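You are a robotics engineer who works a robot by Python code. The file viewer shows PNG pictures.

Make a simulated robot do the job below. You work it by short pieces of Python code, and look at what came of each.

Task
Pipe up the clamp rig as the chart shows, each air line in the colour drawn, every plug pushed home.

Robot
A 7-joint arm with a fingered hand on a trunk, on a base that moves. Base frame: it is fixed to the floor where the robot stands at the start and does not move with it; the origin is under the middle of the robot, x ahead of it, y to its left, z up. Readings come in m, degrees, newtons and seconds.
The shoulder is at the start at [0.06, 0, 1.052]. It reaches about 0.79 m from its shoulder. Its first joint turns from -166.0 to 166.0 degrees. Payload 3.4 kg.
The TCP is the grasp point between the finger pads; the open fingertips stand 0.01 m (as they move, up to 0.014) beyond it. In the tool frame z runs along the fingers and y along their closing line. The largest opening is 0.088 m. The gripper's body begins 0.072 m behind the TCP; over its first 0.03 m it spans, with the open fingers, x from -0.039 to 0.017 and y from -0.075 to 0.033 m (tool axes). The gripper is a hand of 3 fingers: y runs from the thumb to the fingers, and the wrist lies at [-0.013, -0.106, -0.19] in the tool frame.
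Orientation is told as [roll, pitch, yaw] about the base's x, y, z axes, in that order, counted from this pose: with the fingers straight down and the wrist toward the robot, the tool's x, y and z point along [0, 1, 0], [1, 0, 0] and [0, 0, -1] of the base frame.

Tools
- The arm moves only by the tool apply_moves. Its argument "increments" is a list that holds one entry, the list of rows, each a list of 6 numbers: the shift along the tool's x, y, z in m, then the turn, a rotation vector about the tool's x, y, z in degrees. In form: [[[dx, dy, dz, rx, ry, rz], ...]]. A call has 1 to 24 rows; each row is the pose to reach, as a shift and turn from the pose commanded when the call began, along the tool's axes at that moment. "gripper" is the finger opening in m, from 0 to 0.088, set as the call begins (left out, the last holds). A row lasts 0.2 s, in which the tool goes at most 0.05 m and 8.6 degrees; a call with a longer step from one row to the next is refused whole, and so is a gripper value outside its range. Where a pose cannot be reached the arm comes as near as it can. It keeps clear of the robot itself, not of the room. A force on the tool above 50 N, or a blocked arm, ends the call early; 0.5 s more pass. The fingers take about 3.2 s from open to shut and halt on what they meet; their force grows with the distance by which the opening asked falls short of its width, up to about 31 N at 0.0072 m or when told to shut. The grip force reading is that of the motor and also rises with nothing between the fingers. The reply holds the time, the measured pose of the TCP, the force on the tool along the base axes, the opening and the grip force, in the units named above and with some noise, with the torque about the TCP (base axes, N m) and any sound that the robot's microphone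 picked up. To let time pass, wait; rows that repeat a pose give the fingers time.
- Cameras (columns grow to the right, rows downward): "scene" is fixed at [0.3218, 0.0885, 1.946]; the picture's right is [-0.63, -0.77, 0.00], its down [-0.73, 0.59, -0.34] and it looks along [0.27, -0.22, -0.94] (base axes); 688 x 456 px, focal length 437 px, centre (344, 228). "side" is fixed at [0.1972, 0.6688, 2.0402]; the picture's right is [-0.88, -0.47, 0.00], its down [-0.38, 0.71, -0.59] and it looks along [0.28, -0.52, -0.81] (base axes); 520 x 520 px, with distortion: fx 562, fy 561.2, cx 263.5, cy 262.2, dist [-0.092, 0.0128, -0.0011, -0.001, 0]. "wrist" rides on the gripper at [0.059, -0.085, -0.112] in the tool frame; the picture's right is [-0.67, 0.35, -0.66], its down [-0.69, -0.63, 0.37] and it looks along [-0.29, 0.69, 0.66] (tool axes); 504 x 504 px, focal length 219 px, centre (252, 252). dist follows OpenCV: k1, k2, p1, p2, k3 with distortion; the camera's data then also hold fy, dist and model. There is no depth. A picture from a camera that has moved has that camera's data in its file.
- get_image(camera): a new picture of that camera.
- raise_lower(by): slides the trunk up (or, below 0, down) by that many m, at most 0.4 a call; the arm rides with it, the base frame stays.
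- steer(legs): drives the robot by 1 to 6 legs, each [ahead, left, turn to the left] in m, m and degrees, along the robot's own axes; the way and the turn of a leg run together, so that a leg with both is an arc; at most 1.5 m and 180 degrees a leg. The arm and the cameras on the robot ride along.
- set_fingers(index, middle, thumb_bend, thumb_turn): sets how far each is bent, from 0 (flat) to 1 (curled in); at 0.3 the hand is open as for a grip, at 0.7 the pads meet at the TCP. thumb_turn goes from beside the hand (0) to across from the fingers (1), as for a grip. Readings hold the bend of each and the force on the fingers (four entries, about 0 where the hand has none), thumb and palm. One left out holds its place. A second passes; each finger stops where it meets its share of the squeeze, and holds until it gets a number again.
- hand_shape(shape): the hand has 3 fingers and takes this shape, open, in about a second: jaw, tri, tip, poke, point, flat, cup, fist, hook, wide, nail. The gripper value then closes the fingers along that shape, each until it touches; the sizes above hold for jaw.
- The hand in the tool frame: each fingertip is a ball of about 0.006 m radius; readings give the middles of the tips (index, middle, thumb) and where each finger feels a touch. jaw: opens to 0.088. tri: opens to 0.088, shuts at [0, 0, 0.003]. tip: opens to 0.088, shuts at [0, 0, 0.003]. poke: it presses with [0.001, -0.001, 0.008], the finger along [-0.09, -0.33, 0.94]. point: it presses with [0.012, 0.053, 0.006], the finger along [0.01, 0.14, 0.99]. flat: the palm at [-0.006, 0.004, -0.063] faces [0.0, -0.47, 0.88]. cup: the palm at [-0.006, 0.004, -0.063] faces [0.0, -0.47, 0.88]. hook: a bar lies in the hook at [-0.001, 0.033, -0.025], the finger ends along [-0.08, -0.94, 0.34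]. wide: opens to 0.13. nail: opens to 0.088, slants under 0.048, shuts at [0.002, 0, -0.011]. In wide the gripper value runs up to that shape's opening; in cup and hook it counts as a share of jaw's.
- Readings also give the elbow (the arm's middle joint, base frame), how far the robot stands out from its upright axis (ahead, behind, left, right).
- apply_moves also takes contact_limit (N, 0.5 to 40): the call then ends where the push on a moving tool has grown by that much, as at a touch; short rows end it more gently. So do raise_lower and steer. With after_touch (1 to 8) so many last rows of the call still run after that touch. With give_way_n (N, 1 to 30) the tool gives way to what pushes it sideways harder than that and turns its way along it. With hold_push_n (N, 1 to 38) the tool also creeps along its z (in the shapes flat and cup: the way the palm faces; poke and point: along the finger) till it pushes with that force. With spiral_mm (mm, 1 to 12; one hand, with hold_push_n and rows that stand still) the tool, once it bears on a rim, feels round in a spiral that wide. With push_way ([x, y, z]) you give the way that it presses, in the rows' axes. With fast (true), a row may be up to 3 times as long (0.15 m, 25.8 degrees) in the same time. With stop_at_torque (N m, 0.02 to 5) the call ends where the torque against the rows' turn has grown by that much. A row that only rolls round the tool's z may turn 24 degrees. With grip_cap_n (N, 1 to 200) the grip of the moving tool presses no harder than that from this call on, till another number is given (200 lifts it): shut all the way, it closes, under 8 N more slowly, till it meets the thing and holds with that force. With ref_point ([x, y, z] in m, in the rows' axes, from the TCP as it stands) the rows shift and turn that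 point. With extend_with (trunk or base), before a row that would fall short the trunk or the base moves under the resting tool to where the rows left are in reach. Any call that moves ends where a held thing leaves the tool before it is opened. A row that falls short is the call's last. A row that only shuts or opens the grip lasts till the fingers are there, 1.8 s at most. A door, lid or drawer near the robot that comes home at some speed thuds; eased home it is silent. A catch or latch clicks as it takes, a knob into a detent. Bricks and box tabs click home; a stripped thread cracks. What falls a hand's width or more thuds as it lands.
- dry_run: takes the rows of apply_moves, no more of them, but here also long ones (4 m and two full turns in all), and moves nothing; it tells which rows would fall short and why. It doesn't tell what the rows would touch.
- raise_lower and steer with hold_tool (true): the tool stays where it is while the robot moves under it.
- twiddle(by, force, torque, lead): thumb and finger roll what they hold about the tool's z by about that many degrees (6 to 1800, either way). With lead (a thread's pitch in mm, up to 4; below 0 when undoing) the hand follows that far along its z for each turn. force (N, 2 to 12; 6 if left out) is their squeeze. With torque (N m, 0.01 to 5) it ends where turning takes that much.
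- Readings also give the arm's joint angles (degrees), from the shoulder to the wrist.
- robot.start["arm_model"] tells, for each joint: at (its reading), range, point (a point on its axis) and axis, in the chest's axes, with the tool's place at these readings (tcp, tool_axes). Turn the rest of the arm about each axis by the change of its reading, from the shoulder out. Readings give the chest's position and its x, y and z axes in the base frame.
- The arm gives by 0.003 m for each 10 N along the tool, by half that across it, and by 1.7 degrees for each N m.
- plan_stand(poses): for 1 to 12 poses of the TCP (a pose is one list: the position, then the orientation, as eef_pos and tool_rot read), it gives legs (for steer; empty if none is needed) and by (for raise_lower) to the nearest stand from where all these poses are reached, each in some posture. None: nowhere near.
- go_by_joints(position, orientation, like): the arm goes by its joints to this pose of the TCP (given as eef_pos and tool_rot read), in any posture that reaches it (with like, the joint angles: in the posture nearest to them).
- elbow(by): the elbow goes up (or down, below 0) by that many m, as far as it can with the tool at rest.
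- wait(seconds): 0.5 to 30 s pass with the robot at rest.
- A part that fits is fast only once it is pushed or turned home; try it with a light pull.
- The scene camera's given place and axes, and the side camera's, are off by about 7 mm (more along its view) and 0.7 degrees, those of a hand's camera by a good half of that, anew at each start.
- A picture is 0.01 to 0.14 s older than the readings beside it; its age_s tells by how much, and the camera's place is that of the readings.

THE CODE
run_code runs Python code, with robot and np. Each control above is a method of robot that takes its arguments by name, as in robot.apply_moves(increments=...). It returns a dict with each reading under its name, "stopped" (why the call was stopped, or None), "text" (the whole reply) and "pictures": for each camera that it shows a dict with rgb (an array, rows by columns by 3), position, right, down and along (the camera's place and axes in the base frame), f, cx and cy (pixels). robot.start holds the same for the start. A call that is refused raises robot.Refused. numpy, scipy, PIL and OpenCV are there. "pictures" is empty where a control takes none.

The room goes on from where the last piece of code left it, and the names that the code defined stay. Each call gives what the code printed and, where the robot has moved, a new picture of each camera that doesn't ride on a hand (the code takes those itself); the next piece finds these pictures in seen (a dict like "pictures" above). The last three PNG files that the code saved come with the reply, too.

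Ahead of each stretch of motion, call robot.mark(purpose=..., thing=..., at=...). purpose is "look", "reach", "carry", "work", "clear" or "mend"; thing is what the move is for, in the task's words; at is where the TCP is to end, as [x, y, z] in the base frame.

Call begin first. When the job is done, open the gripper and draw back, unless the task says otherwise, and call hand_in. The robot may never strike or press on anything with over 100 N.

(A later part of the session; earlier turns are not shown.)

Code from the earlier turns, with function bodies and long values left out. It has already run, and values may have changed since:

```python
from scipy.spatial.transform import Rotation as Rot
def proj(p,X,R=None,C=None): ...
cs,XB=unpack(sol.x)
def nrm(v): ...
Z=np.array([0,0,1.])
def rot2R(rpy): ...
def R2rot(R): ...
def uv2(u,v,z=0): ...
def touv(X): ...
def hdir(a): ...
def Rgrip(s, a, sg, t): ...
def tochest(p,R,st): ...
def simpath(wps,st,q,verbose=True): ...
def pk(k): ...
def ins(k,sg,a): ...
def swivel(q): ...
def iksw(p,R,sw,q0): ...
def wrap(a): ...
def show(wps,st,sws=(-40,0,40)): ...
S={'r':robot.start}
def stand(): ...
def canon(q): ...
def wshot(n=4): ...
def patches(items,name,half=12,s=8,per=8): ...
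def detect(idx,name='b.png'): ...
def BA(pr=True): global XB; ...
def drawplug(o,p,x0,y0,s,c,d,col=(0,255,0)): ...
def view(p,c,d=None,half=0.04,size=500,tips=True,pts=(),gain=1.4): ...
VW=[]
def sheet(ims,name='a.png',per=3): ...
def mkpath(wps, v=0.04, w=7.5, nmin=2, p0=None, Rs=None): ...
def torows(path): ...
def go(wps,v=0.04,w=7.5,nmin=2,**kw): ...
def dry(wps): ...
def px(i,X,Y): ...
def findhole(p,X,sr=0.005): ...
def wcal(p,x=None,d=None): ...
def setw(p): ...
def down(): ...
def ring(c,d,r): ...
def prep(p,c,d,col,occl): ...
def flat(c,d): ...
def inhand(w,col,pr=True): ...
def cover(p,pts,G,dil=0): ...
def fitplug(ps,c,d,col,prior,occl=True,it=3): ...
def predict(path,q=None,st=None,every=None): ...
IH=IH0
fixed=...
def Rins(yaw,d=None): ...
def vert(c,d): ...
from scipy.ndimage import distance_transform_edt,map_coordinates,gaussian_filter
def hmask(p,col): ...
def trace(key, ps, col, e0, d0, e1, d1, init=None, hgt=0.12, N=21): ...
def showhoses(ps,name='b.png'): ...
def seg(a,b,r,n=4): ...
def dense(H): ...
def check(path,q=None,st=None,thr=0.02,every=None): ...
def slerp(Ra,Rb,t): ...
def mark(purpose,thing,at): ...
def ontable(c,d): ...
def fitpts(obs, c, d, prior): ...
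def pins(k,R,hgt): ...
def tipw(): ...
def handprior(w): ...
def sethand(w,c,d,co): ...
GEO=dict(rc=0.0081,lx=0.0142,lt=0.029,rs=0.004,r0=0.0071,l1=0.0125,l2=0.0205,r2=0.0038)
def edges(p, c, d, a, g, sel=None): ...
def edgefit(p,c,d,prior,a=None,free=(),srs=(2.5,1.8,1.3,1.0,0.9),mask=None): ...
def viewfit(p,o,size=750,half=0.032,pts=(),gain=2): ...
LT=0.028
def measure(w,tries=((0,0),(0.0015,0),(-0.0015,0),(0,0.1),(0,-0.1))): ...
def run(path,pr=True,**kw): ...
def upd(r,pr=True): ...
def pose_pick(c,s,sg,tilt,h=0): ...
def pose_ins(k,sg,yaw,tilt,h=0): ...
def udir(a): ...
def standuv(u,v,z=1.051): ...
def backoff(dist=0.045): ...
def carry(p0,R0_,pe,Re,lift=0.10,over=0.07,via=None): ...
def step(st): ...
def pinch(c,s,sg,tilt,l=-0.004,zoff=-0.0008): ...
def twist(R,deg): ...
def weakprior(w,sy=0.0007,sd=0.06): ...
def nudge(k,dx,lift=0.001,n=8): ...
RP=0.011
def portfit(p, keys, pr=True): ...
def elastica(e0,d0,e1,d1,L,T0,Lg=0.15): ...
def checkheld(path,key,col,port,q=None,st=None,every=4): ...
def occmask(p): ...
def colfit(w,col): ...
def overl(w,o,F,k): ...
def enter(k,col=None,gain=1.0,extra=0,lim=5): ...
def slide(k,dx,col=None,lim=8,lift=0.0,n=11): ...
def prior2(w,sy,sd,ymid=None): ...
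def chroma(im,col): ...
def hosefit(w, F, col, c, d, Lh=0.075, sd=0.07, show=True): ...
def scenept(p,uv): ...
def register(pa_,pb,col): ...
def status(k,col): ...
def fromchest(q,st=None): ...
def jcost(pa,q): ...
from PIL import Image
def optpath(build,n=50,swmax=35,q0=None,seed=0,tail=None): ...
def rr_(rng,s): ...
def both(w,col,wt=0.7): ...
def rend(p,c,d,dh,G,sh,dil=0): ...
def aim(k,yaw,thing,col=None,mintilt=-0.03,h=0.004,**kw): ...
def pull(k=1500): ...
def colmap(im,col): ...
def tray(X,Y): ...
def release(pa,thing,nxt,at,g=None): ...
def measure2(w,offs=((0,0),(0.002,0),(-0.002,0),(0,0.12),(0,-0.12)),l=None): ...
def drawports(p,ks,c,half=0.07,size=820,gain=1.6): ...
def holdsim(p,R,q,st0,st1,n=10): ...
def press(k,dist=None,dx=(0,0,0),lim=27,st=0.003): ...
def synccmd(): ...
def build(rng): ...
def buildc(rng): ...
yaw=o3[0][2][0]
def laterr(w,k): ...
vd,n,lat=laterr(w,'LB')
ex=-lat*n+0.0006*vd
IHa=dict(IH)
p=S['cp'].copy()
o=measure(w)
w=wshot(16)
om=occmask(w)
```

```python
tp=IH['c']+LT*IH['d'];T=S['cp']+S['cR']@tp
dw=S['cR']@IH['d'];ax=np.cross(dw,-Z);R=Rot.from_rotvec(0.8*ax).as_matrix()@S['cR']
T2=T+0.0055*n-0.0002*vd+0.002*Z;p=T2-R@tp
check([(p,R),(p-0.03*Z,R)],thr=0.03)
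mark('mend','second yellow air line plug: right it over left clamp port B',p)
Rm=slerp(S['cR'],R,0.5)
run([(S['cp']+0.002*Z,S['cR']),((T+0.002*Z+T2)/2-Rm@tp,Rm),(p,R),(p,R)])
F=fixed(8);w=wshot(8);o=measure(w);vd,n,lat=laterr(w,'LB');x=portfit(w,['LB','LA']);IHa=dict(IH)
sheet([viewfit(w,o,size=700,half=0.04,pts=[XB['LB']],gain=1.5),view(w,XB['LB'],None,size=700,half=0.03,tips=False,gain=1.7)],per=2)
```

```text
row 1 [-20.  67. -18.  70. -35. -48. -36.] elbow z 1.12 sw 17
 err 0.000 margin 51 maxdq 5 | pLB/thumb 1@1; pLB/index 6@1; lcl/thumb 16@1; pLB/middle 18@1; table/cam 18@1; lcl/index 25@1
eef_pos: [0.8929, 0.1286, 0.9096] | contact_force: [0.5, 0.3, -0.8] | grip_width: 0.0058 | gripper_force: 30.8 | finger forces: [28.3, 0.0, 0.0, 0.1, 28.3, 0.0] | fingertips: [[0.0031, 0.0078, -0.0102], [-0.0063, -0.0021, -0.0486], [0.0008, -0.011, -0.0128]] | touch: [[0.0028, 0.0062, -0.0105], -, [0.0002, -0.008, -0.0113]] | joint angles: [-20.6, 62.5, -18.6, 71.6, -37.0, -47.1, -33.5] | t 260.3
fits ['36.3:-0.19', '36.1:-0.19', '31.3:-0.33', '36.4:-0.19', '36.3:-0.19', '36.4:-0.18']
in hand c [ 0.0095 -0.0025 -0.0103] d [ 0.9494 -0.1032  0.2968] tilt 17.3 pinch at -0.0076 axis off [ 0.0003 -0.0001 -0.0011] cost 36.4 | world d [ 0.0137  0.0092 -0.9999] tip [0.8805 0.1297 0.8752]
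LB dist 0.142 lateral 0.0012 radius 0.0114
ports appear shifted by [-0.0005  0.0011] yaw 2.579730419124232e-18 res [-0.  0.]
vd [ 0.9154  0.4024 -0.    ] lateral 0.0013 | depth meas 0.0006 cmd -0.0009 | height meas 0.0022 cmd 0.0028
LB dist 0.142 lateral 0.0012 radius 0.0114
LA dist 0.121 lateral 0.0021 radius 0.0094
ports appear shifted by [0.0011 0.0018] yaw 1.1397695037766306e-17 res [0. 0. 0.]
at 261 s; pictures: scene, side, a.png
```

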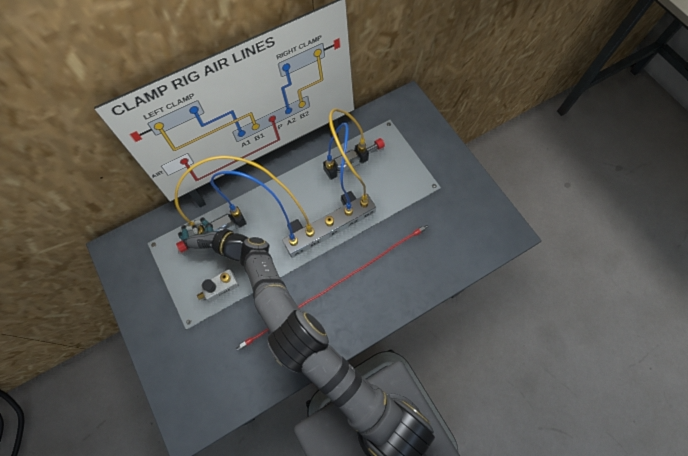

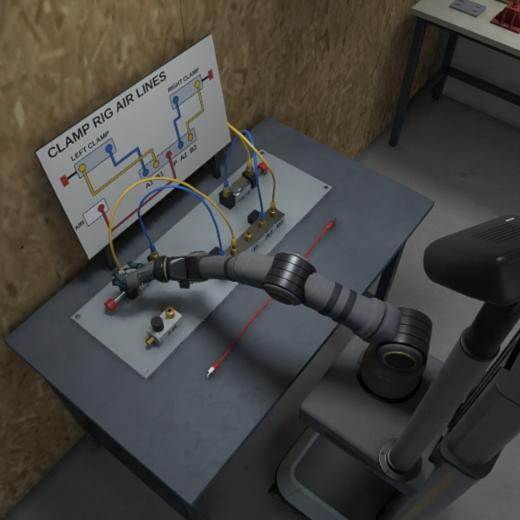

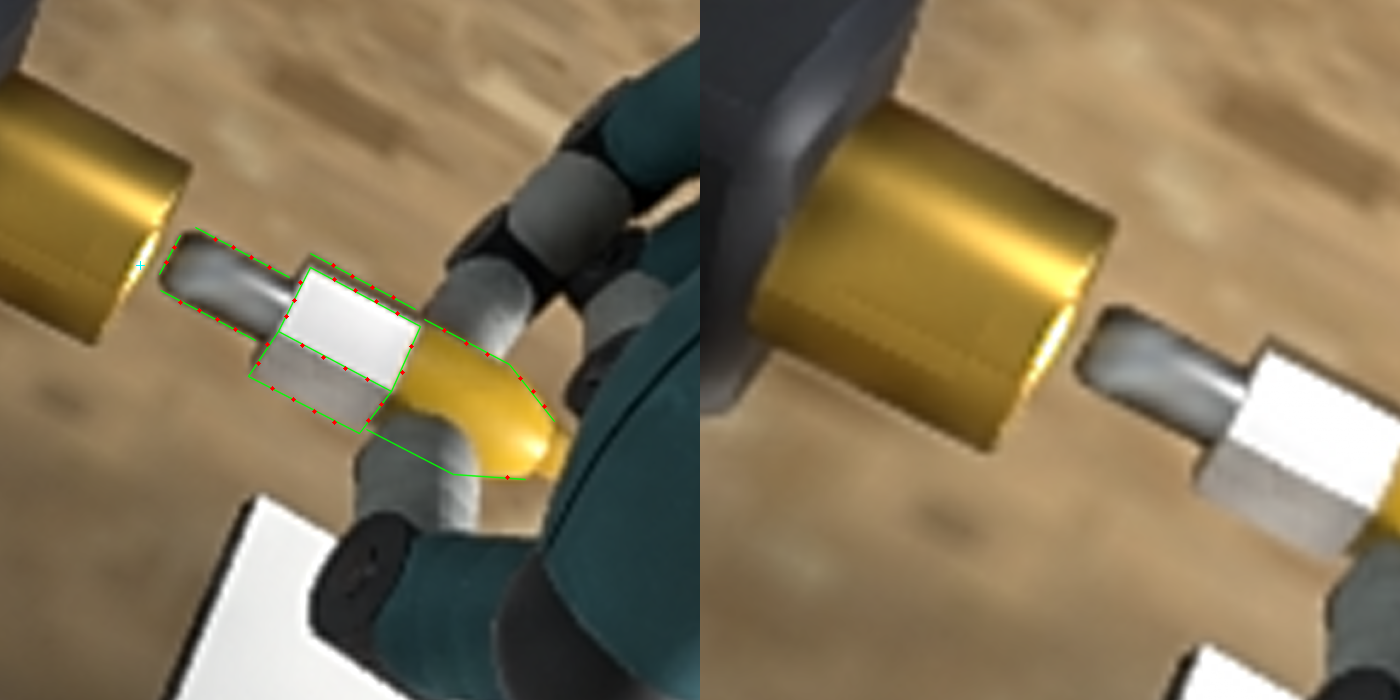

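```python
ex=-lat*n-0.0013*vd
p=S['cp'].copy();mark('work','second yellow air line plug into left clamp port B',p-0.017*Z)
run([(p+ex*min(1,i/1.5)-0.0012*(i-1)*Z,S['cR']) for i in range(1,10)],contact_limit=3.5)
print('rigid tip',tipw()-XB['LB']);synccmd()
F=fixed(8);w=wshot(8);o=measure(w);vd,n,lat=laterr(w,'LB');x=portfit(w,['LB','LA'])
sheet([viewfit(w,o,size=700,half=0.04,pts=[XB['LB']],gain=1.5),view(w,XB['LB'],None,size=700,half=0.03,tips=False,gain=1.7)],per=2)
```

```text
eef_pos: [0.8917, 0.1258, 0.9075] | contact_force: [0.3, 0.5, 0.2] | grip_width: 0.0064 | gripper_force: 31.3 | finger forces: [27.9, 0.0, 0.0, 0.1, 27.6, 0.1] | fingertips: [[0.0029, 0.0079, -0.0106], [-0.0063, -0.0021, -0.0486], [0.0034, -0.0115, -0.0112]] | touch: [[0.0034, 0.0047, -0.011], -, [0.0025, -0.0087, -0.0111]] | joint angles: [-20.4, 62.4, -18.7, 72.2, -37.0, -47.7, -33.7] | stopped in row 6: the force on the tool changed by as much as was asked; the commanded pose now lies on the row's line, as far along as the tool got | t 262.5
rigid tip [-0.0017 -0.0003  0.0001]
cmd est change [-0.0005  0.0001  0.0007] vs meas [-0.0005  0.0001  0.0007]
fits ['34.0:-0.13', '34.2:-0.12', '34.1:-0.12', '34.4:-0.12', '34.0:-0.13', '34.1:-0.12']
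in hand c [ 0.0104 -0.002  -0.0109] d [0.9571 0.0132 0.2893] tilt 16.8 pinch at -0.0069 axis off [ 0.0006 -0.0002 -0.002 ] cost 34.4 | world d [ 0.0283  0.1231 -0.992 ] tip [0.8792 0.1309 0.8727]
LB dist 0.144 lateral 0.0005 radius 0.0114
ports appear shifted by [-0.0002  0.0005] yaw 1.0133693280326132e-20 res [0. 0.]
vd [0.9094 0.4159 0.    ] lateral 0.0037 | depth meas -0.0001 cmd -0.0005 | height meas -0.0002 cmd 0.0005
LB dist 0.144 lateral 0.0005 radius 0.0114
LA dist 0.122 lateral 0.0020 radius 0.0093
ports appear shifted by [0.0019 0.0014] yaw 2.2133095687620977e-18 res [0. 0. 0.]
at 263 s; pictures: scene, side, a.png
```

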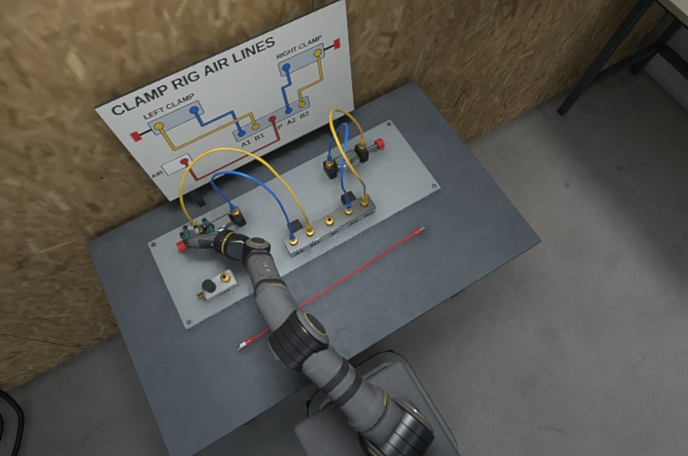

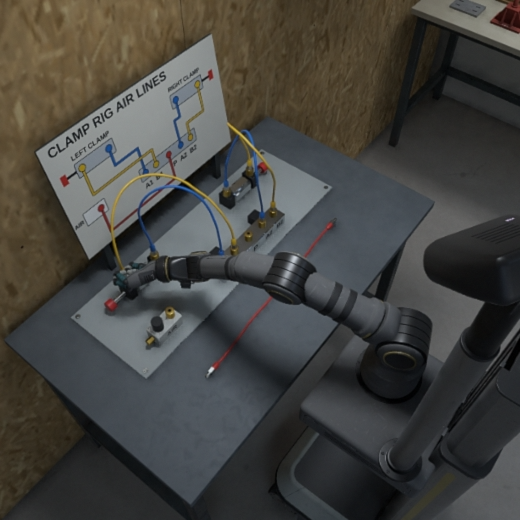

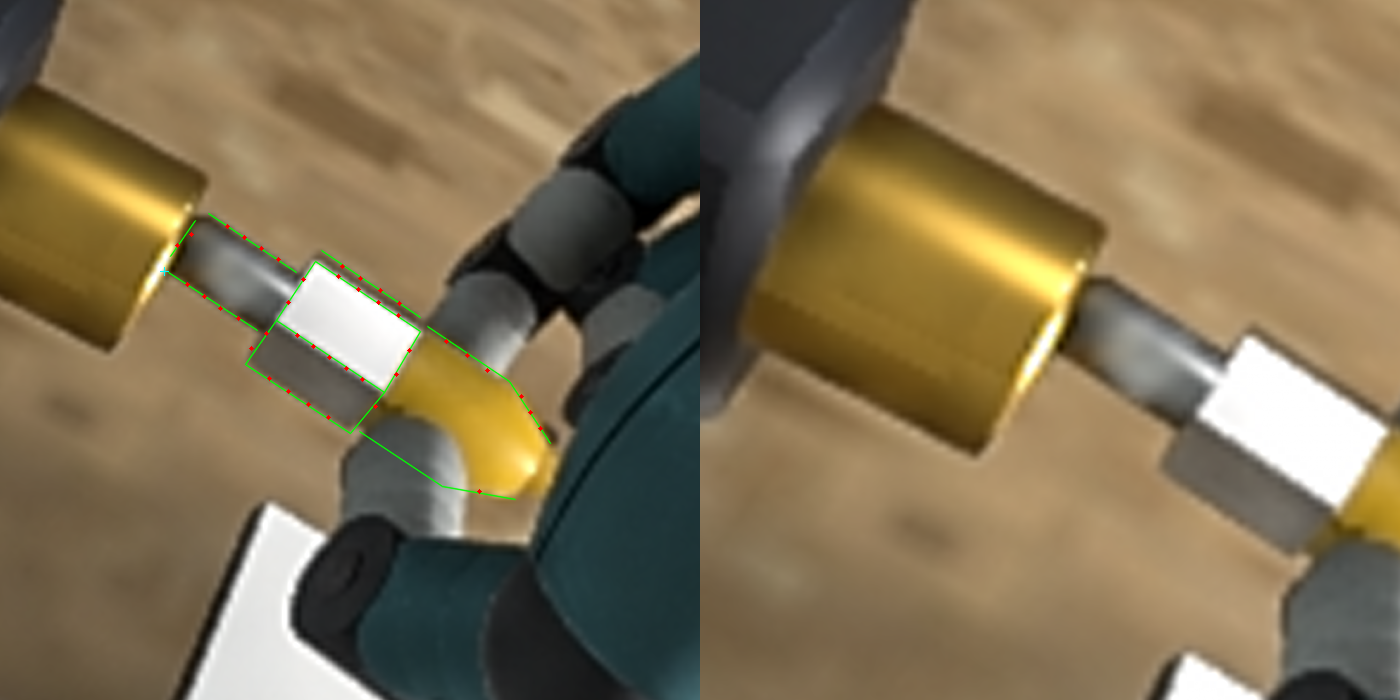

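```python
ws=[]
for p_,*_ in VW[300:]:
    if 'tips' in p_ and not any(p_ is x for x in ws): ws.append(p_)
def edge1(p,k,s,zs=np.linspace(-0.012,-0.002,15)):
    im=np.sqrt(p['f32'].astype(float)+4)*16;vd=nrm((XB[k]-p['C'])*[1,1,0]);n=np.cross(Z,vd);off=np.arange(-0.004,0.00401,0.00002)
    X=XB[k]+s*n*(RP+off)[:,None,None]+zs[None,:,None]*Z;uv=proj(p,X.reshape(-1,3))-0.5
    pr_=np.stack([map_coordinates(im[...,c],[uv[:,1],uv[:,0]],order=1).reshape(len(off),-1) for c in range(3)],2)
    gr=gaussian_filter(np.mean(np.linalg.norm(pr_[30:]-pr_[:-30],axis=2),1),7);return off[15:-15][gr.argmax()],n,vd
tp=IH['c']+LT*IH['d'];print(tp)
for p_ in ws[-5:]:
    a,nb,vb=edge1(p_,'LB',1);b,_,_=edge1(p_,'LB',-1);c_,na,_=edge1(p_,'LA',1)
    sh=np.linalg.solve(np.array([nb[:2],na[:2]]),[(a-b)/2,c_-0.0002])
    e=p_['tp']+p_['tR']@tp-XB['LB']
    print('rad %.2f shift'%(11+(a+b)*500),sh*1000,'tip(now-inhand) depth %.2f lat %.2f h %.2f | raw depth %.2f'%((e[:2]-sh)@vb[:2]*1000,(e[:2]-sh)@nb[:2]*1000,e[2]*1000,e@vb*1000))
c=S['p']+S['R']@IH['c'];d=S['R']@IH['d']
sheet([view(p,c,d,half=0.035,size=600,tips=False,pts=[XB['LB']],gain=1.7) for p in F]+[view(p,c,None,half=0.035,size=600,tips=False,gain=1.7) for p in F],per=2)
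```

```text
[ 0.0372 -0.0016 -0.0028]
rad 11.40 shift [-0.3523  0.3603] tip(now-inhand) depth 0.96 lat -1.59 h 4.66 | raw depth 0.81
rad 11.38 shift [-0.4539  1.2474] tip(now-inhand) depth 3.08 lat -1.14 h -1.10 | raw depth 3.22
rad 11.38 shift [-0.4539  1.2474] tip(now-inhand) depth 3.08 lat -1.14 h -1.10 | raw depth 3.22
rad 11.42 shift [-1.1275  0.8152] tip(now-inhand) depth 2.76 lat 5.11 h 1.88 | raw depth 2.06
rad 11.39 shift [-0.5372  0.2931] tip(now-inhand) depth 0.23 lat 3.69 h -0.22 | raw depth -0.14
at 263 s; pictures: a.png
```

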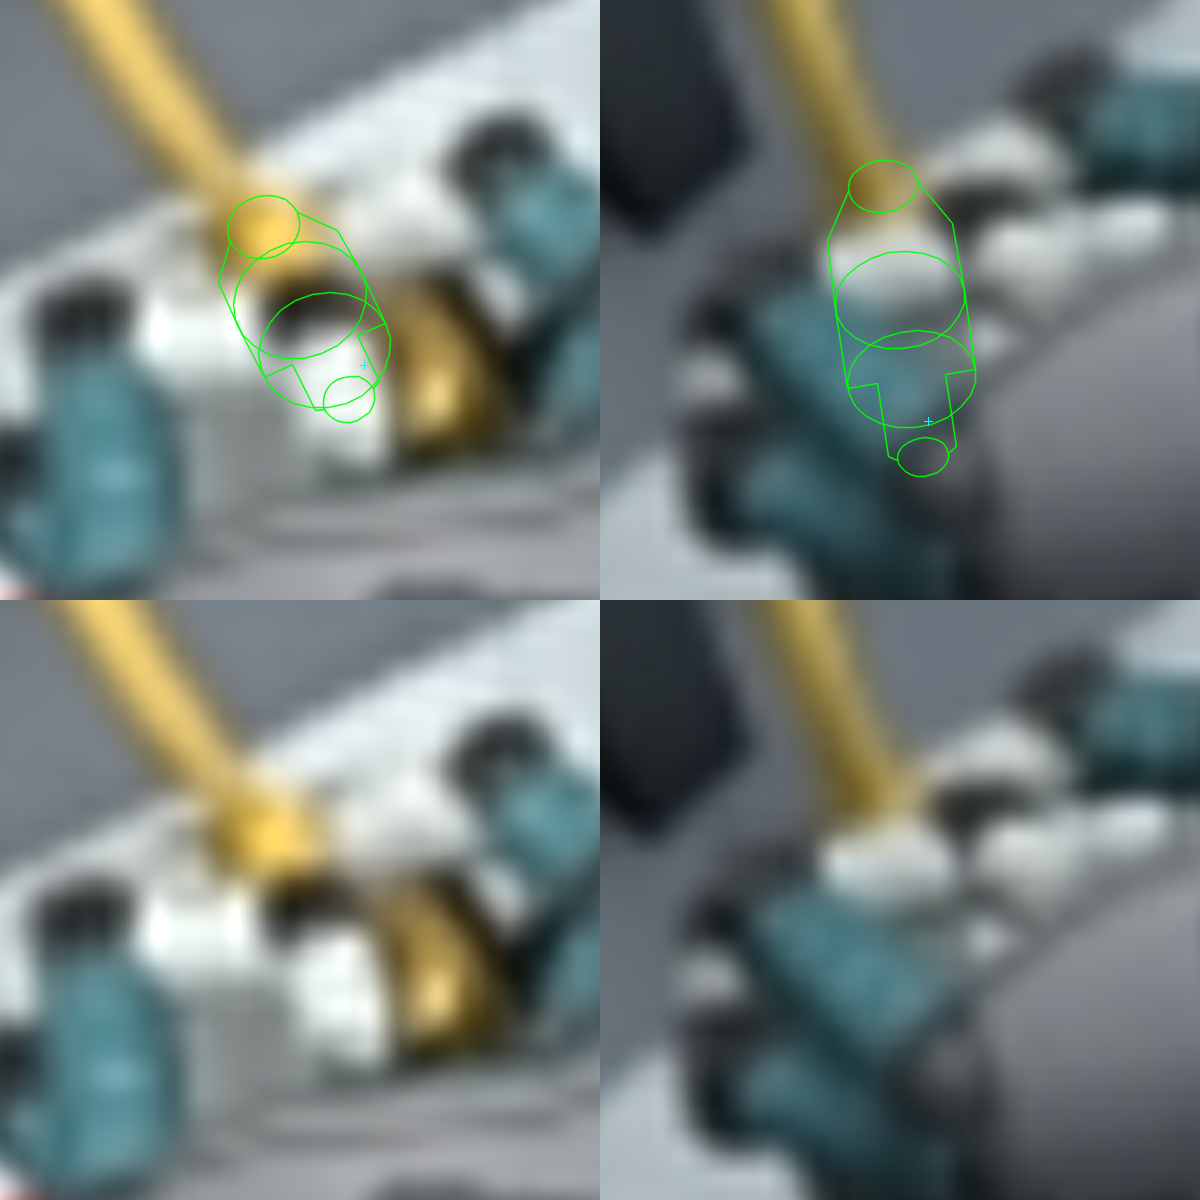

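```python
tp=IH['c']+LT*IH['d'];T=S['cp']+S['cR']@tp
dw=S['cR']@IH['d'];ax=np.cross(dw,-Z);R=Rot.from_rotvec(0.75*ax).as_matrix()@S['cR']
T2=T-0.0040*n-0.0006*vd+0.0012*Z;p=T2-R@tp
mark('mend','second yellow air line plug: right it over left clamp port B',p)
Rm=slerp(S['cR'],R,0.5)
run([(S['cp']+0.0012*Z,S['cR']),((T+0.0012*Z+T2)/2-Rm@tp,Rm),(p,R),(p,R)])
F=fixed(8);w=wshot(8);o=measure(w);vd,n,lat=laterr(w,'LB');IHa=dict(IH)
def rel(p_):
    tp=IH['c']+LT*IH['d']
    a,nb,vb=edge1(p_,'LB',1);b,_,_=edge1(p_,'LB',-1);c_,na,_=edge1(p_,'LA',1)
    sh=np.linalg.solve(np.array([nb[:2],na[:2]]),[(a-b)/2,c_-0.0002]);e=p_['tp']+p_['tR']@tp-XB['LB']
    print('rad %.2f shift'%(11+(a+b)*500),sh*1000,'depth %.2f lat %.2f h %.2f'%((e[:2]-sh)@vb[:2]*1000,(e[:2]-sh)@nb[:2]*1000,e[2]*1000))
rel(w)
sheet([viewfit(w,o,size=700,half=0.04,pts=[XB['LB']],gain=1.5),view(w,XB['LB'],None,size=700,half=0.03,tips=False,gain=1.7)],per=2)
```

```text
eef_pos: [0.8924, 0.1258, 0.9087] | contact_force: [-0.1, -0.7, -0.6] | grip_width: 0.0064 | gripper_force: 30.7 | finger forces: [27.8, 0.0, 0.0, 0.0, 27.8, 0.0] | fingertips: [[0.0029, 0.0079, -0.0106], [-0.0063, -0.0021, -0.0486], [0.0034, -0.0115, -0.0112]] | touch: [[0.0031, 0.0055, -0.0109], -, [0.0029, -0.0083, -0.0113]] | joint angles: [-21.8, 61.5, -20.2, 71.8, -40.0, -43.6, -33.7] | t 263.8
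fits ['35.2:-0.19', '35.0:-0.19', '26.5:-0.17', '33.3:-0.10', '35.2:-0.19', '35.0:-0.19']
in hand c [ 0.0114 -0.0029 -0.0116] d [ 0.9724 -0.0323  0.2312] tilt 13.4 pinch at -0.0079 axis off [ 0.0006 -0.0008 -0.0026] cost 35.2 | world d [-0.0607  0.0013 -0.9982] tip [0.876  0.1262 0.8731]
LB dist 0.146 lateral 0.0015 radius 0.0114
ports appear shifted by [-0.0006  0.0013] yaw -1.1572820422646146e-17 res [-0. -0.]
vd [ 0.9019  0.432  -0.    ] lateral -0.0002 | depth meas -0.0049 cmd -0.0045 | height meas 0.0002 cmd 0.0009
rad 11.42 shift [-1.0683  1.1515] depth -4.48 lat -0.21 h 0.16
at 264 s; pictures: scene, side, a.png
```

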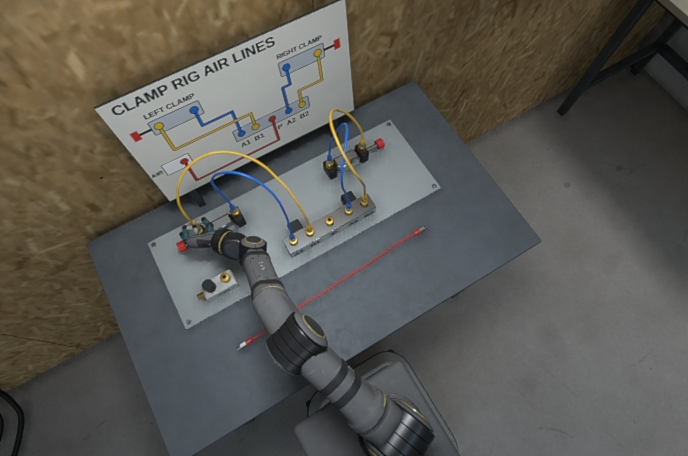

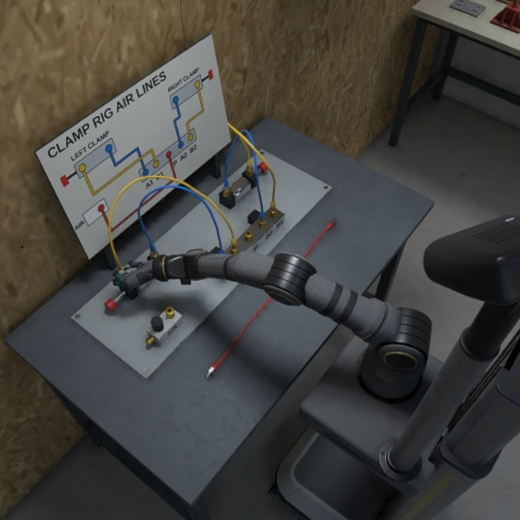

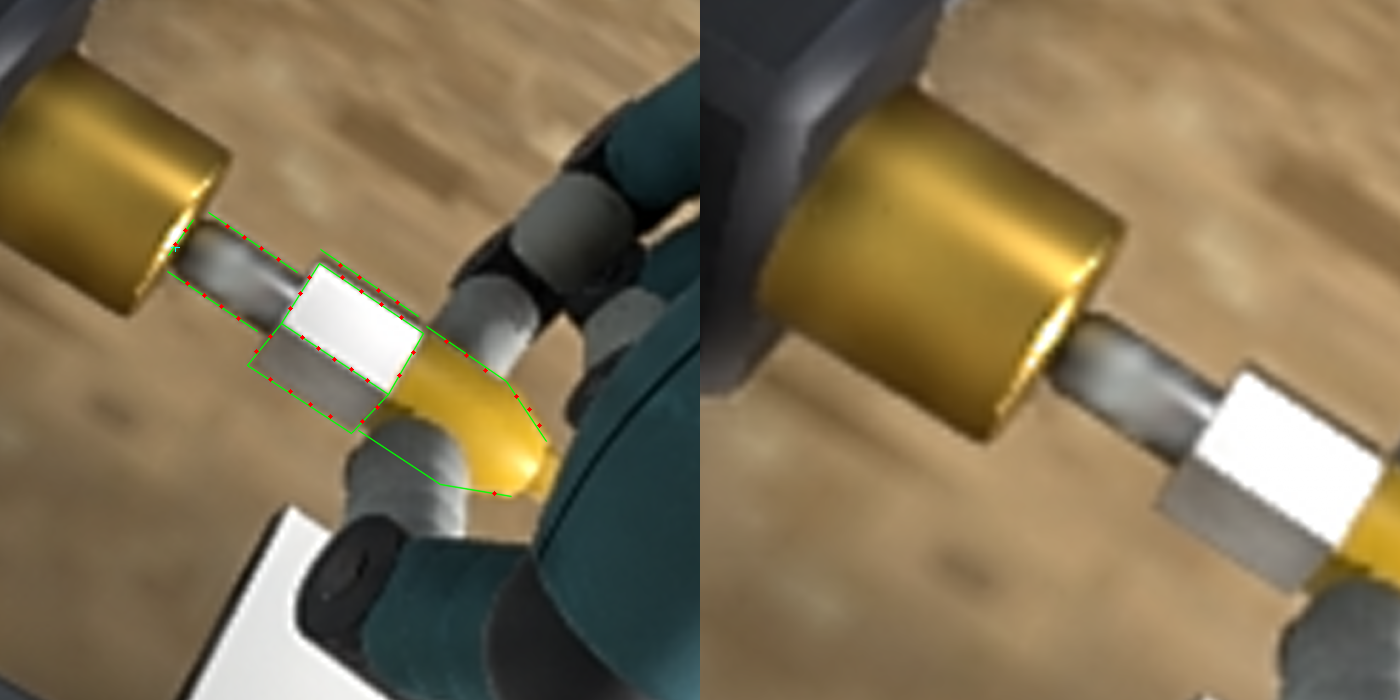

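```python
IH.update(c=np.array([0.0104,-0.0016,-0.0106]),d=nrm(np.array([0.96,-0.008,0.275])))
p=S['cp']+0.0007*vd+0.0002*n;R=S['cR'];p00=S['cp'].copy()
mark('work','second yellow air line plug into left clamp port B',p-0.015*Z)
r=run([(p,R)])
r=run([(p,R)]*2,hold_push_n=2.5,spiral_mm=4,push_way=down());print(r['text'])
synccmd();print(S['cp']-p00,'rigid tip',tipw()-XB['LB']);IHa=dict(IH)
F=fixed(8);w=wshot(8);rel(w);o=measure(w);rel(w)
sheet([viewfit(w,o,size=700,half=0.04,pts=[XB['LB']],gain=1.5),view(w,XB['LB'],None,size=700,half=0.03,tips=False,gain=1.7)],per=2)
```

```text
eef_pos: [0.8946, 0.1261, 0.9081] | contact_force: [-1.2, -0.9, 0.0] | grip_width: 0.0064 | gripper_force: 30.9 | finger forces: [27.7, 0.0, 0.0, 0.0, 27.7, 0.0] | fingertips: [[0.0029, 0.0079, -0.0106], [-0.0063, -0.0021, -0.0486], [0.0034, -0.0115, -0.0112]] | touch: [[0.0031, 0.0048, -0.0108], -, [0.0028, -0.0095, -0.0111]] | joint angles: [-21.7, 61.8, -20.2, 71.4, -40.0, -43.4, -33.6] | t 264.4
eef_pos: [0.8893, 0.1248, 0.9045] | contact_force: [0.8, 1.6, -0.7] | mean force: [0.3, 0.04, 1.18] | grip_width: 0.0057 | gripper_force: 30.6 | finger forces: [30.9, 0.0, 0.0, 0.0, 27.6, 0.0] | fingertips: [[0.0028, 0.0076, -0.0103], [-0.0063, -0.0021, -0.0486], [0.0041, -0.0123, -0.0121]] | touch: [[0.0021, 0.0057, -0.0095], -, [0.0023, -0.008, -0.0112]] | joint angles: [-21.7, 61.0, -19.7, 73.4, -39.3, -44.2, -35.1] | the tool went since the first touch: [-0.0043, -0.0008, 0.0] | t 282.0
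clock: 282.0
eef_pos: [0.8893, 0.1248, 0.9045]
tool_rot: [-73.1, -1.2, 77.9]
contact_force: [0.8, 1.6, -0.7]
mean force: [0.3, 0.04, 1.18]
torque: [-0.01, -0.08, 0.01]
grip_width: 0.0057
gripper_force: 30.6
shape: nail
bend: [0.74, 1.0, 0.5, 1.0]
finger forces: [30.9, 0.0, 0.0, 0.0, 27.6, 0.0]
fingertips: [[0.0028, 0.0076, -0.0103], [-0.0063, -0.0021, -0.0486], [0.0041, -0.0123, -0.0121]]
touch: [[0.0021, 0.0057, -0.0095], -, [0.0023, -0.008, -0.0112]]
joint angles: [-21.7, 61.0, -19.7, 73.4, -39.3, -44.2, -35.1]
elbow: [0.4404, 0.1031, 1.1502]
joints allow a turn about the tool's z of: [170.0, -130.0]
the tool went since the first touch: [-0.0043, -0.0008, 0.0]
trunk travel left (down, up): [-0.524, 0.066]
robot x, y, heading: [0.1422, 0.0705, -9.3]
stands out: [0.729, 0.27, 0.281, 0.266]
chest position: [0.1387, 0.0688, 1.0496]
chest axes: [[0.9869, -0.1611, -0.0003], [0.1611, 0.9869, -0.001], [0.0005, 0.0009, 1.0]]
cmd est change [-0.0012 -0.0002  0.0019] vs meas [-0.0012 -0.0002  0.0019]
[-0.005  -0.0007 -0.003 ] rigid tip [-0.0053 -0.0006 -0.0033]
rad 11.36 shift [-0.3659  0.38  ] depth -4.83 lat 1.25 h -3.34
fits ['30.2:0.06', '30.2:0.06', '34.6:-0.01', '25.7:-0.08', '34.6:-0.01', '30.3:0.06']
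in hand c [ 0.0107 -0.0016 -0.01  ] d [0.9202 0.043  0.389 ] tilt 22.9 pinch at -0.0071 axis off [ 0.0006  0.0005 -0.0016] cost 34.6 | world d [ 0.1157  0.0405 -0.9925] tip [0.8799 0.1272 0.8694]
rad 11.36 shift [-0.3659  0.38  ] depth -0.87 lat 0.05 h -3.56
at 283 s; pictures: scene, side, a.png
```

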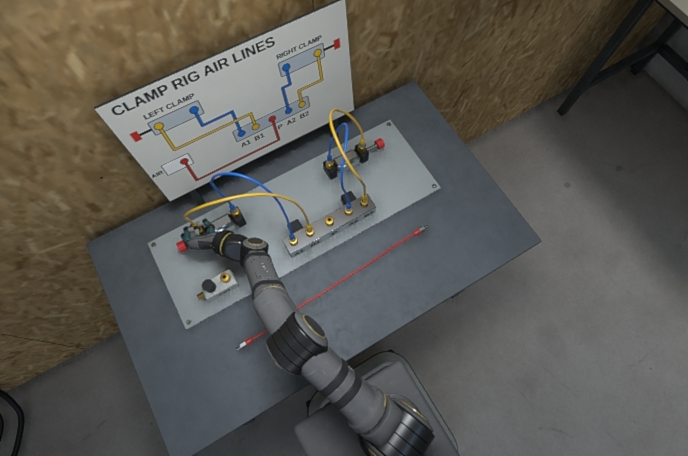

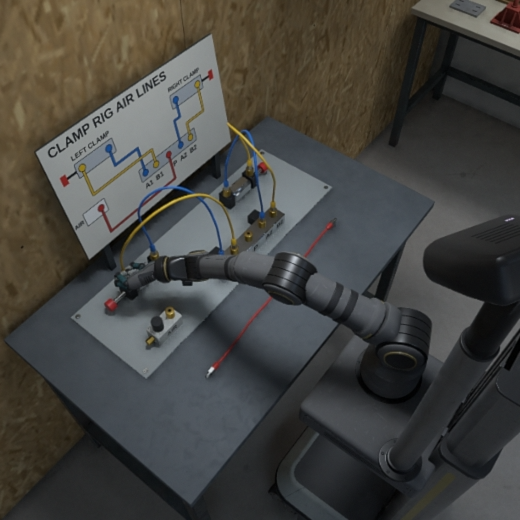

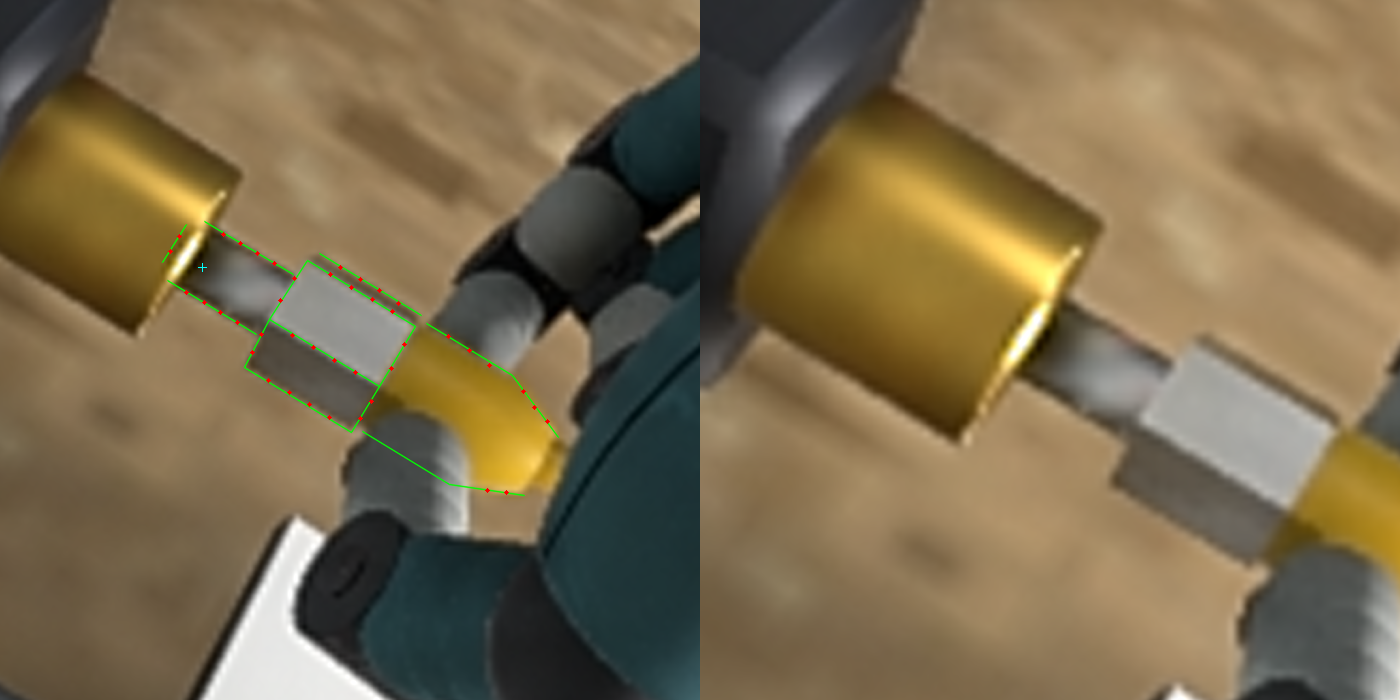

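```python
p=S['cp'].copy();R=S['cR'];dx=np.array([0.005,0.001,0])
r=run([(p+0.5*dx-0.0005*Z,R),(p+dx-0.001*Z,R)]+[(p+dx-(0.001+0.0017*i)*Z,R) for i in range(1,6)],contact_limit=8)
synccmd();F=fixed(8);w=wshot(8);o=measure(w);rel(w)
sheet([viewfit(w,o,size=700,half=0.04,pts=[XB['LB']],gain=1.5),view(w,XB['LB'],None,size=700,half=0.03,tips=False,gain=1.7)],per=2)
```

```text
eef_pos: [0.8932, 0.1262, 0.8993] | contact_force: [1.0, 2.0, 5.1] | grip_width: 0.0056 | gripper_force: 31.0 | finger forces: [30.4, 0.0, 0.0, 0.0, 29.2, 0.0] | fingertips: [[0.0028, 0.0076, -0.0103], [-0.0063, -0.0021, -0.0486], [0.0013, -0.0105, -0.0117]] | touch: [[0.0028, 0.0056, -0.0105], -, [0.0009, -0.009, -0.0123]] | joint angles: [-21.3, 62.9, -19.4, 70.9, -39.3, -43.7, -34.8] | t 284.7
cmd est change [-0.0002 -0.0002  0.0003] vs meas [-0.0003 -0.0007 -0.0021]
fits ['28.5:-0.13', '28.3:-0.12', '28.5:-0.13', '28.4:-0.13', '28.5:-0.12', '28.5:-0.12']
in hand c [ 0.0094 -0.002  -0.0111] d [ 0.9544 -0.0216  0.2978] tilt 17.3 pinch at -0.0070 axis off [ 0.0007 -0.0004 -0.0022] cost 28.5 | world d [ 0.0093 -0.0008 -1.    ] tip [0.88   0.1271 0.8655]
rad 11.38 shift [-0.53    0.3228] depth -0.57 lat -0.08 h -7.45
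at 285 s; pictures: scene, side, a.png
```

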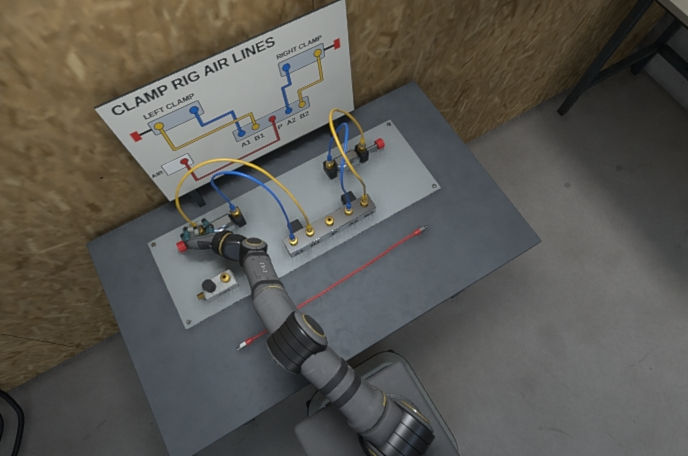

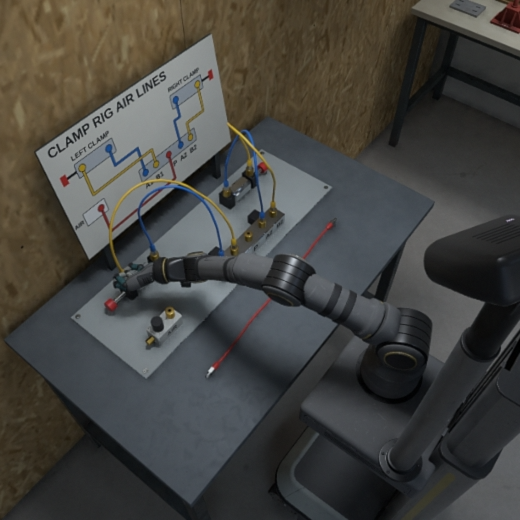

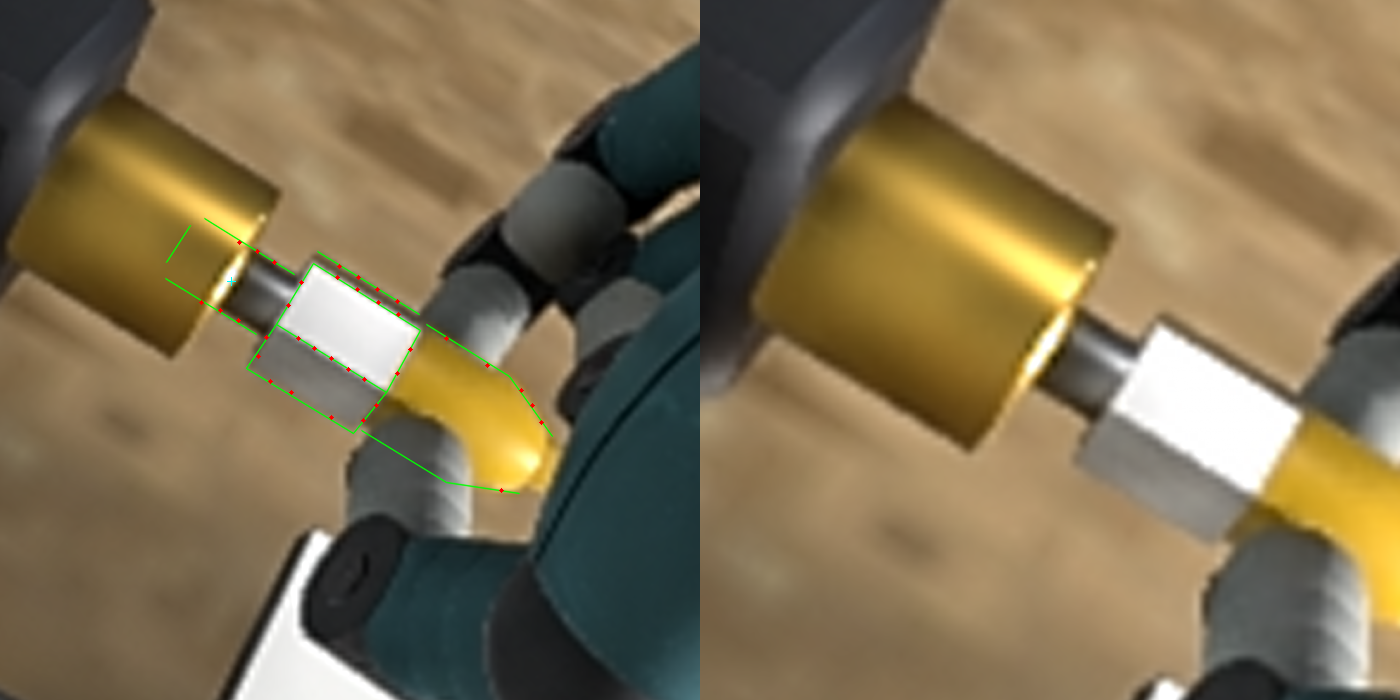

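```python
sn=press('LB',dist=0.020,dx=(0.0003,0.001,0),lim=24,st=0.0025)
print('snap',sn)
if sn: r=pull(1700)
F=fixed(8);w=wshot()
sheet([view(w,XB['LB']+0.01*Z,None,size=700,half=0.04,tips=False,gain=1.7)],per=1)
```

```text
eef_pos: [0.8941, 0.1261, 0.8863] | contact_force: [0.0, -0.2, 15.9] | grip_width: 0.0056 | gripper_force: 31.2 | finger forces: [27.9, 0.0, 0.0, 0.1, 30.0, 0.0] | fingertips: [[0.0028, 0.0076, -0.0103], [-0.0063, -0.0021, -0.0486], [-0.0015, -0.0113, -0.0129]] | touch: [[0.003, 0.0056, -0.0104], -, [0.0, -0.0084, -0.0128]] | joint angles: [-20.9, 65.4, -19.0, 69.1, -38.4, -44.0, -35.4] | t 287.2
snap False
at 287 s; pictures: scene, side, a.png
```

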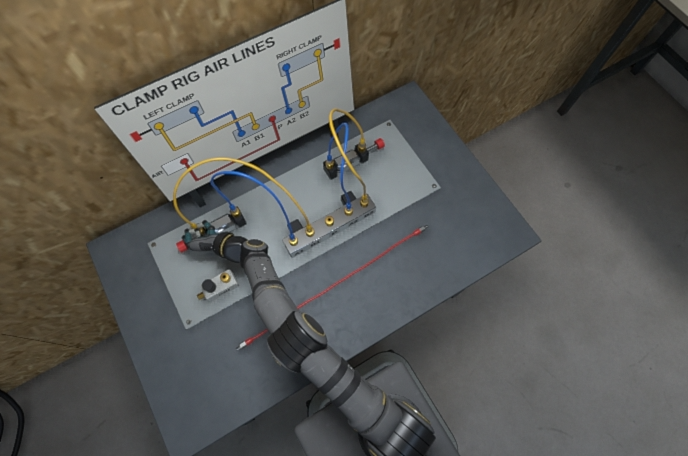

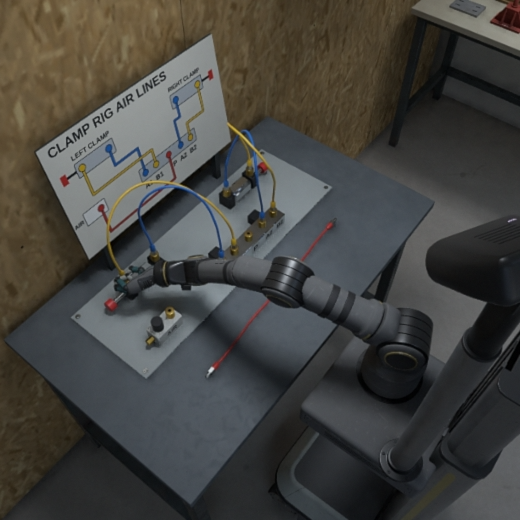

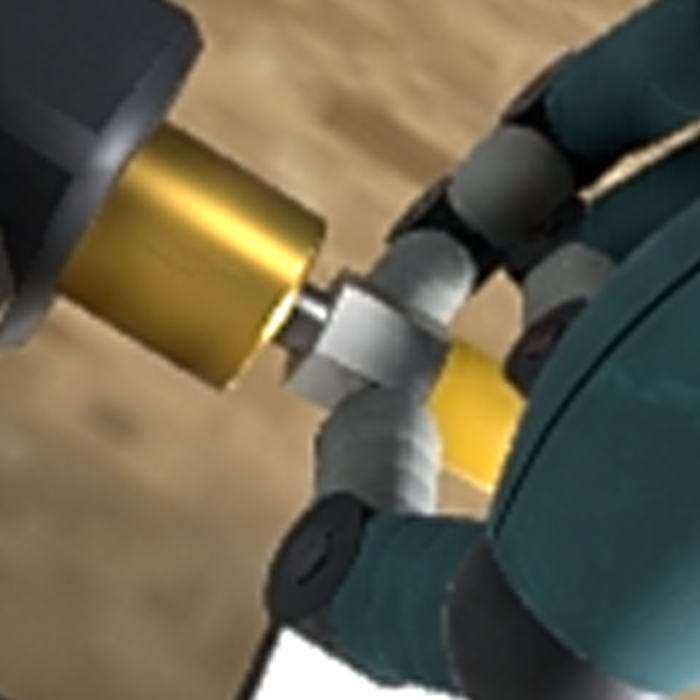

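```python
p=S['cp'].copy();R=S['cR'];print(p)
pt=np.array([0.8926,0.1264,0.9076])
mark('mend','second yellow air line plug in port LB: grip anew at its tapered rear',pt)
run([(p+0.0045*Z,R),(p+0.009*Z,R)])
run([(p+0.0095*Z,R),(p+0.011*Z,R),(p+0.016*Z,R),(pt-0.005*Z,R),(pt,R)],gripper=0.018)
w=wshot();t=w['tips'];print('tips mid',w['tp']+w['tR']@((t[0]+t[2])/2)-XB['LB'],'cmd-meas',S['cp']-S['p'])
c=XB['LB']+0.0185*Z
o=edgefit(w,c,-Z,lambda c_,d_:[(c_[0]-c[0])/0.001,(c_[1]-c[1])/0.001,d_[0]/0.03,d_[1]/0.03]);sethand(w,o['c'],o['d'],o['score'])
sheet([viewfit(w,o,size=600,half=0.04,gain=1.5),view(w,o['c'],None,size=600,gain=1.5)],per=2)
```

```text
[0.8932 0.1265 0.8772]
eef_pos: [0.8926, 0.1274, 0.887] | contact_force: [0.0, 0.2, 4.1] | grip_width: 0.0056 | gripper_force: 30.7 | finger forces: [28.9, 0.0, 0.0, 0.0, 29.7, 0.1] | fingertips: [[0.0028, 0.0076, -0.0103], [-0.0063, -0.0021, -0.0486], [0.0002, -0.01, -0.0131]] | touch: [[0.0039, 0.0062, -0.0105], -, [0.0013, -0.0083, -0.0116]] | joint angles: [-20.9, 64.7, -19.0, 69.7, -39.0, -43.6, -34.9] | t 287.9
eef_pos: [0.8916, 0.1252, 0.907] | contact_force: [-0.2, -0.9, -0.2] | grip_width: 0.0186 | gripper_force: 0.1 | finger forces: [0.0, 0.0, 0.1, 0.1, 0.0, 0.1] | fingertips: [[0.0019, 0.0162, -0.0111], [-0.0076, -0.0032, -0.04], [0.0016, -0.0149, -0.0114]] | joint angles: [-21.4, 61.4, -19.3, 71.7, -40.8, -42.8, -33.5] | t 291.1
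tips mid [-0.0003  0.001   0.0358] cmd-meas [0.001  0.0012 0.0006]
in hand c [ 0.0172 -0.001  -0.0059] d [ 0.9616 -0.0312  0.2727] tilt 15.8 pinch at -0.0164 axis off [-0.0003 -0.0011  0.0009] cost 26.7 | world d [-0.0309 -0.0057 -0.9995] tip [0.88   0.1266 0.8644]
at 291 s; pictures: scene, side, a.png
```

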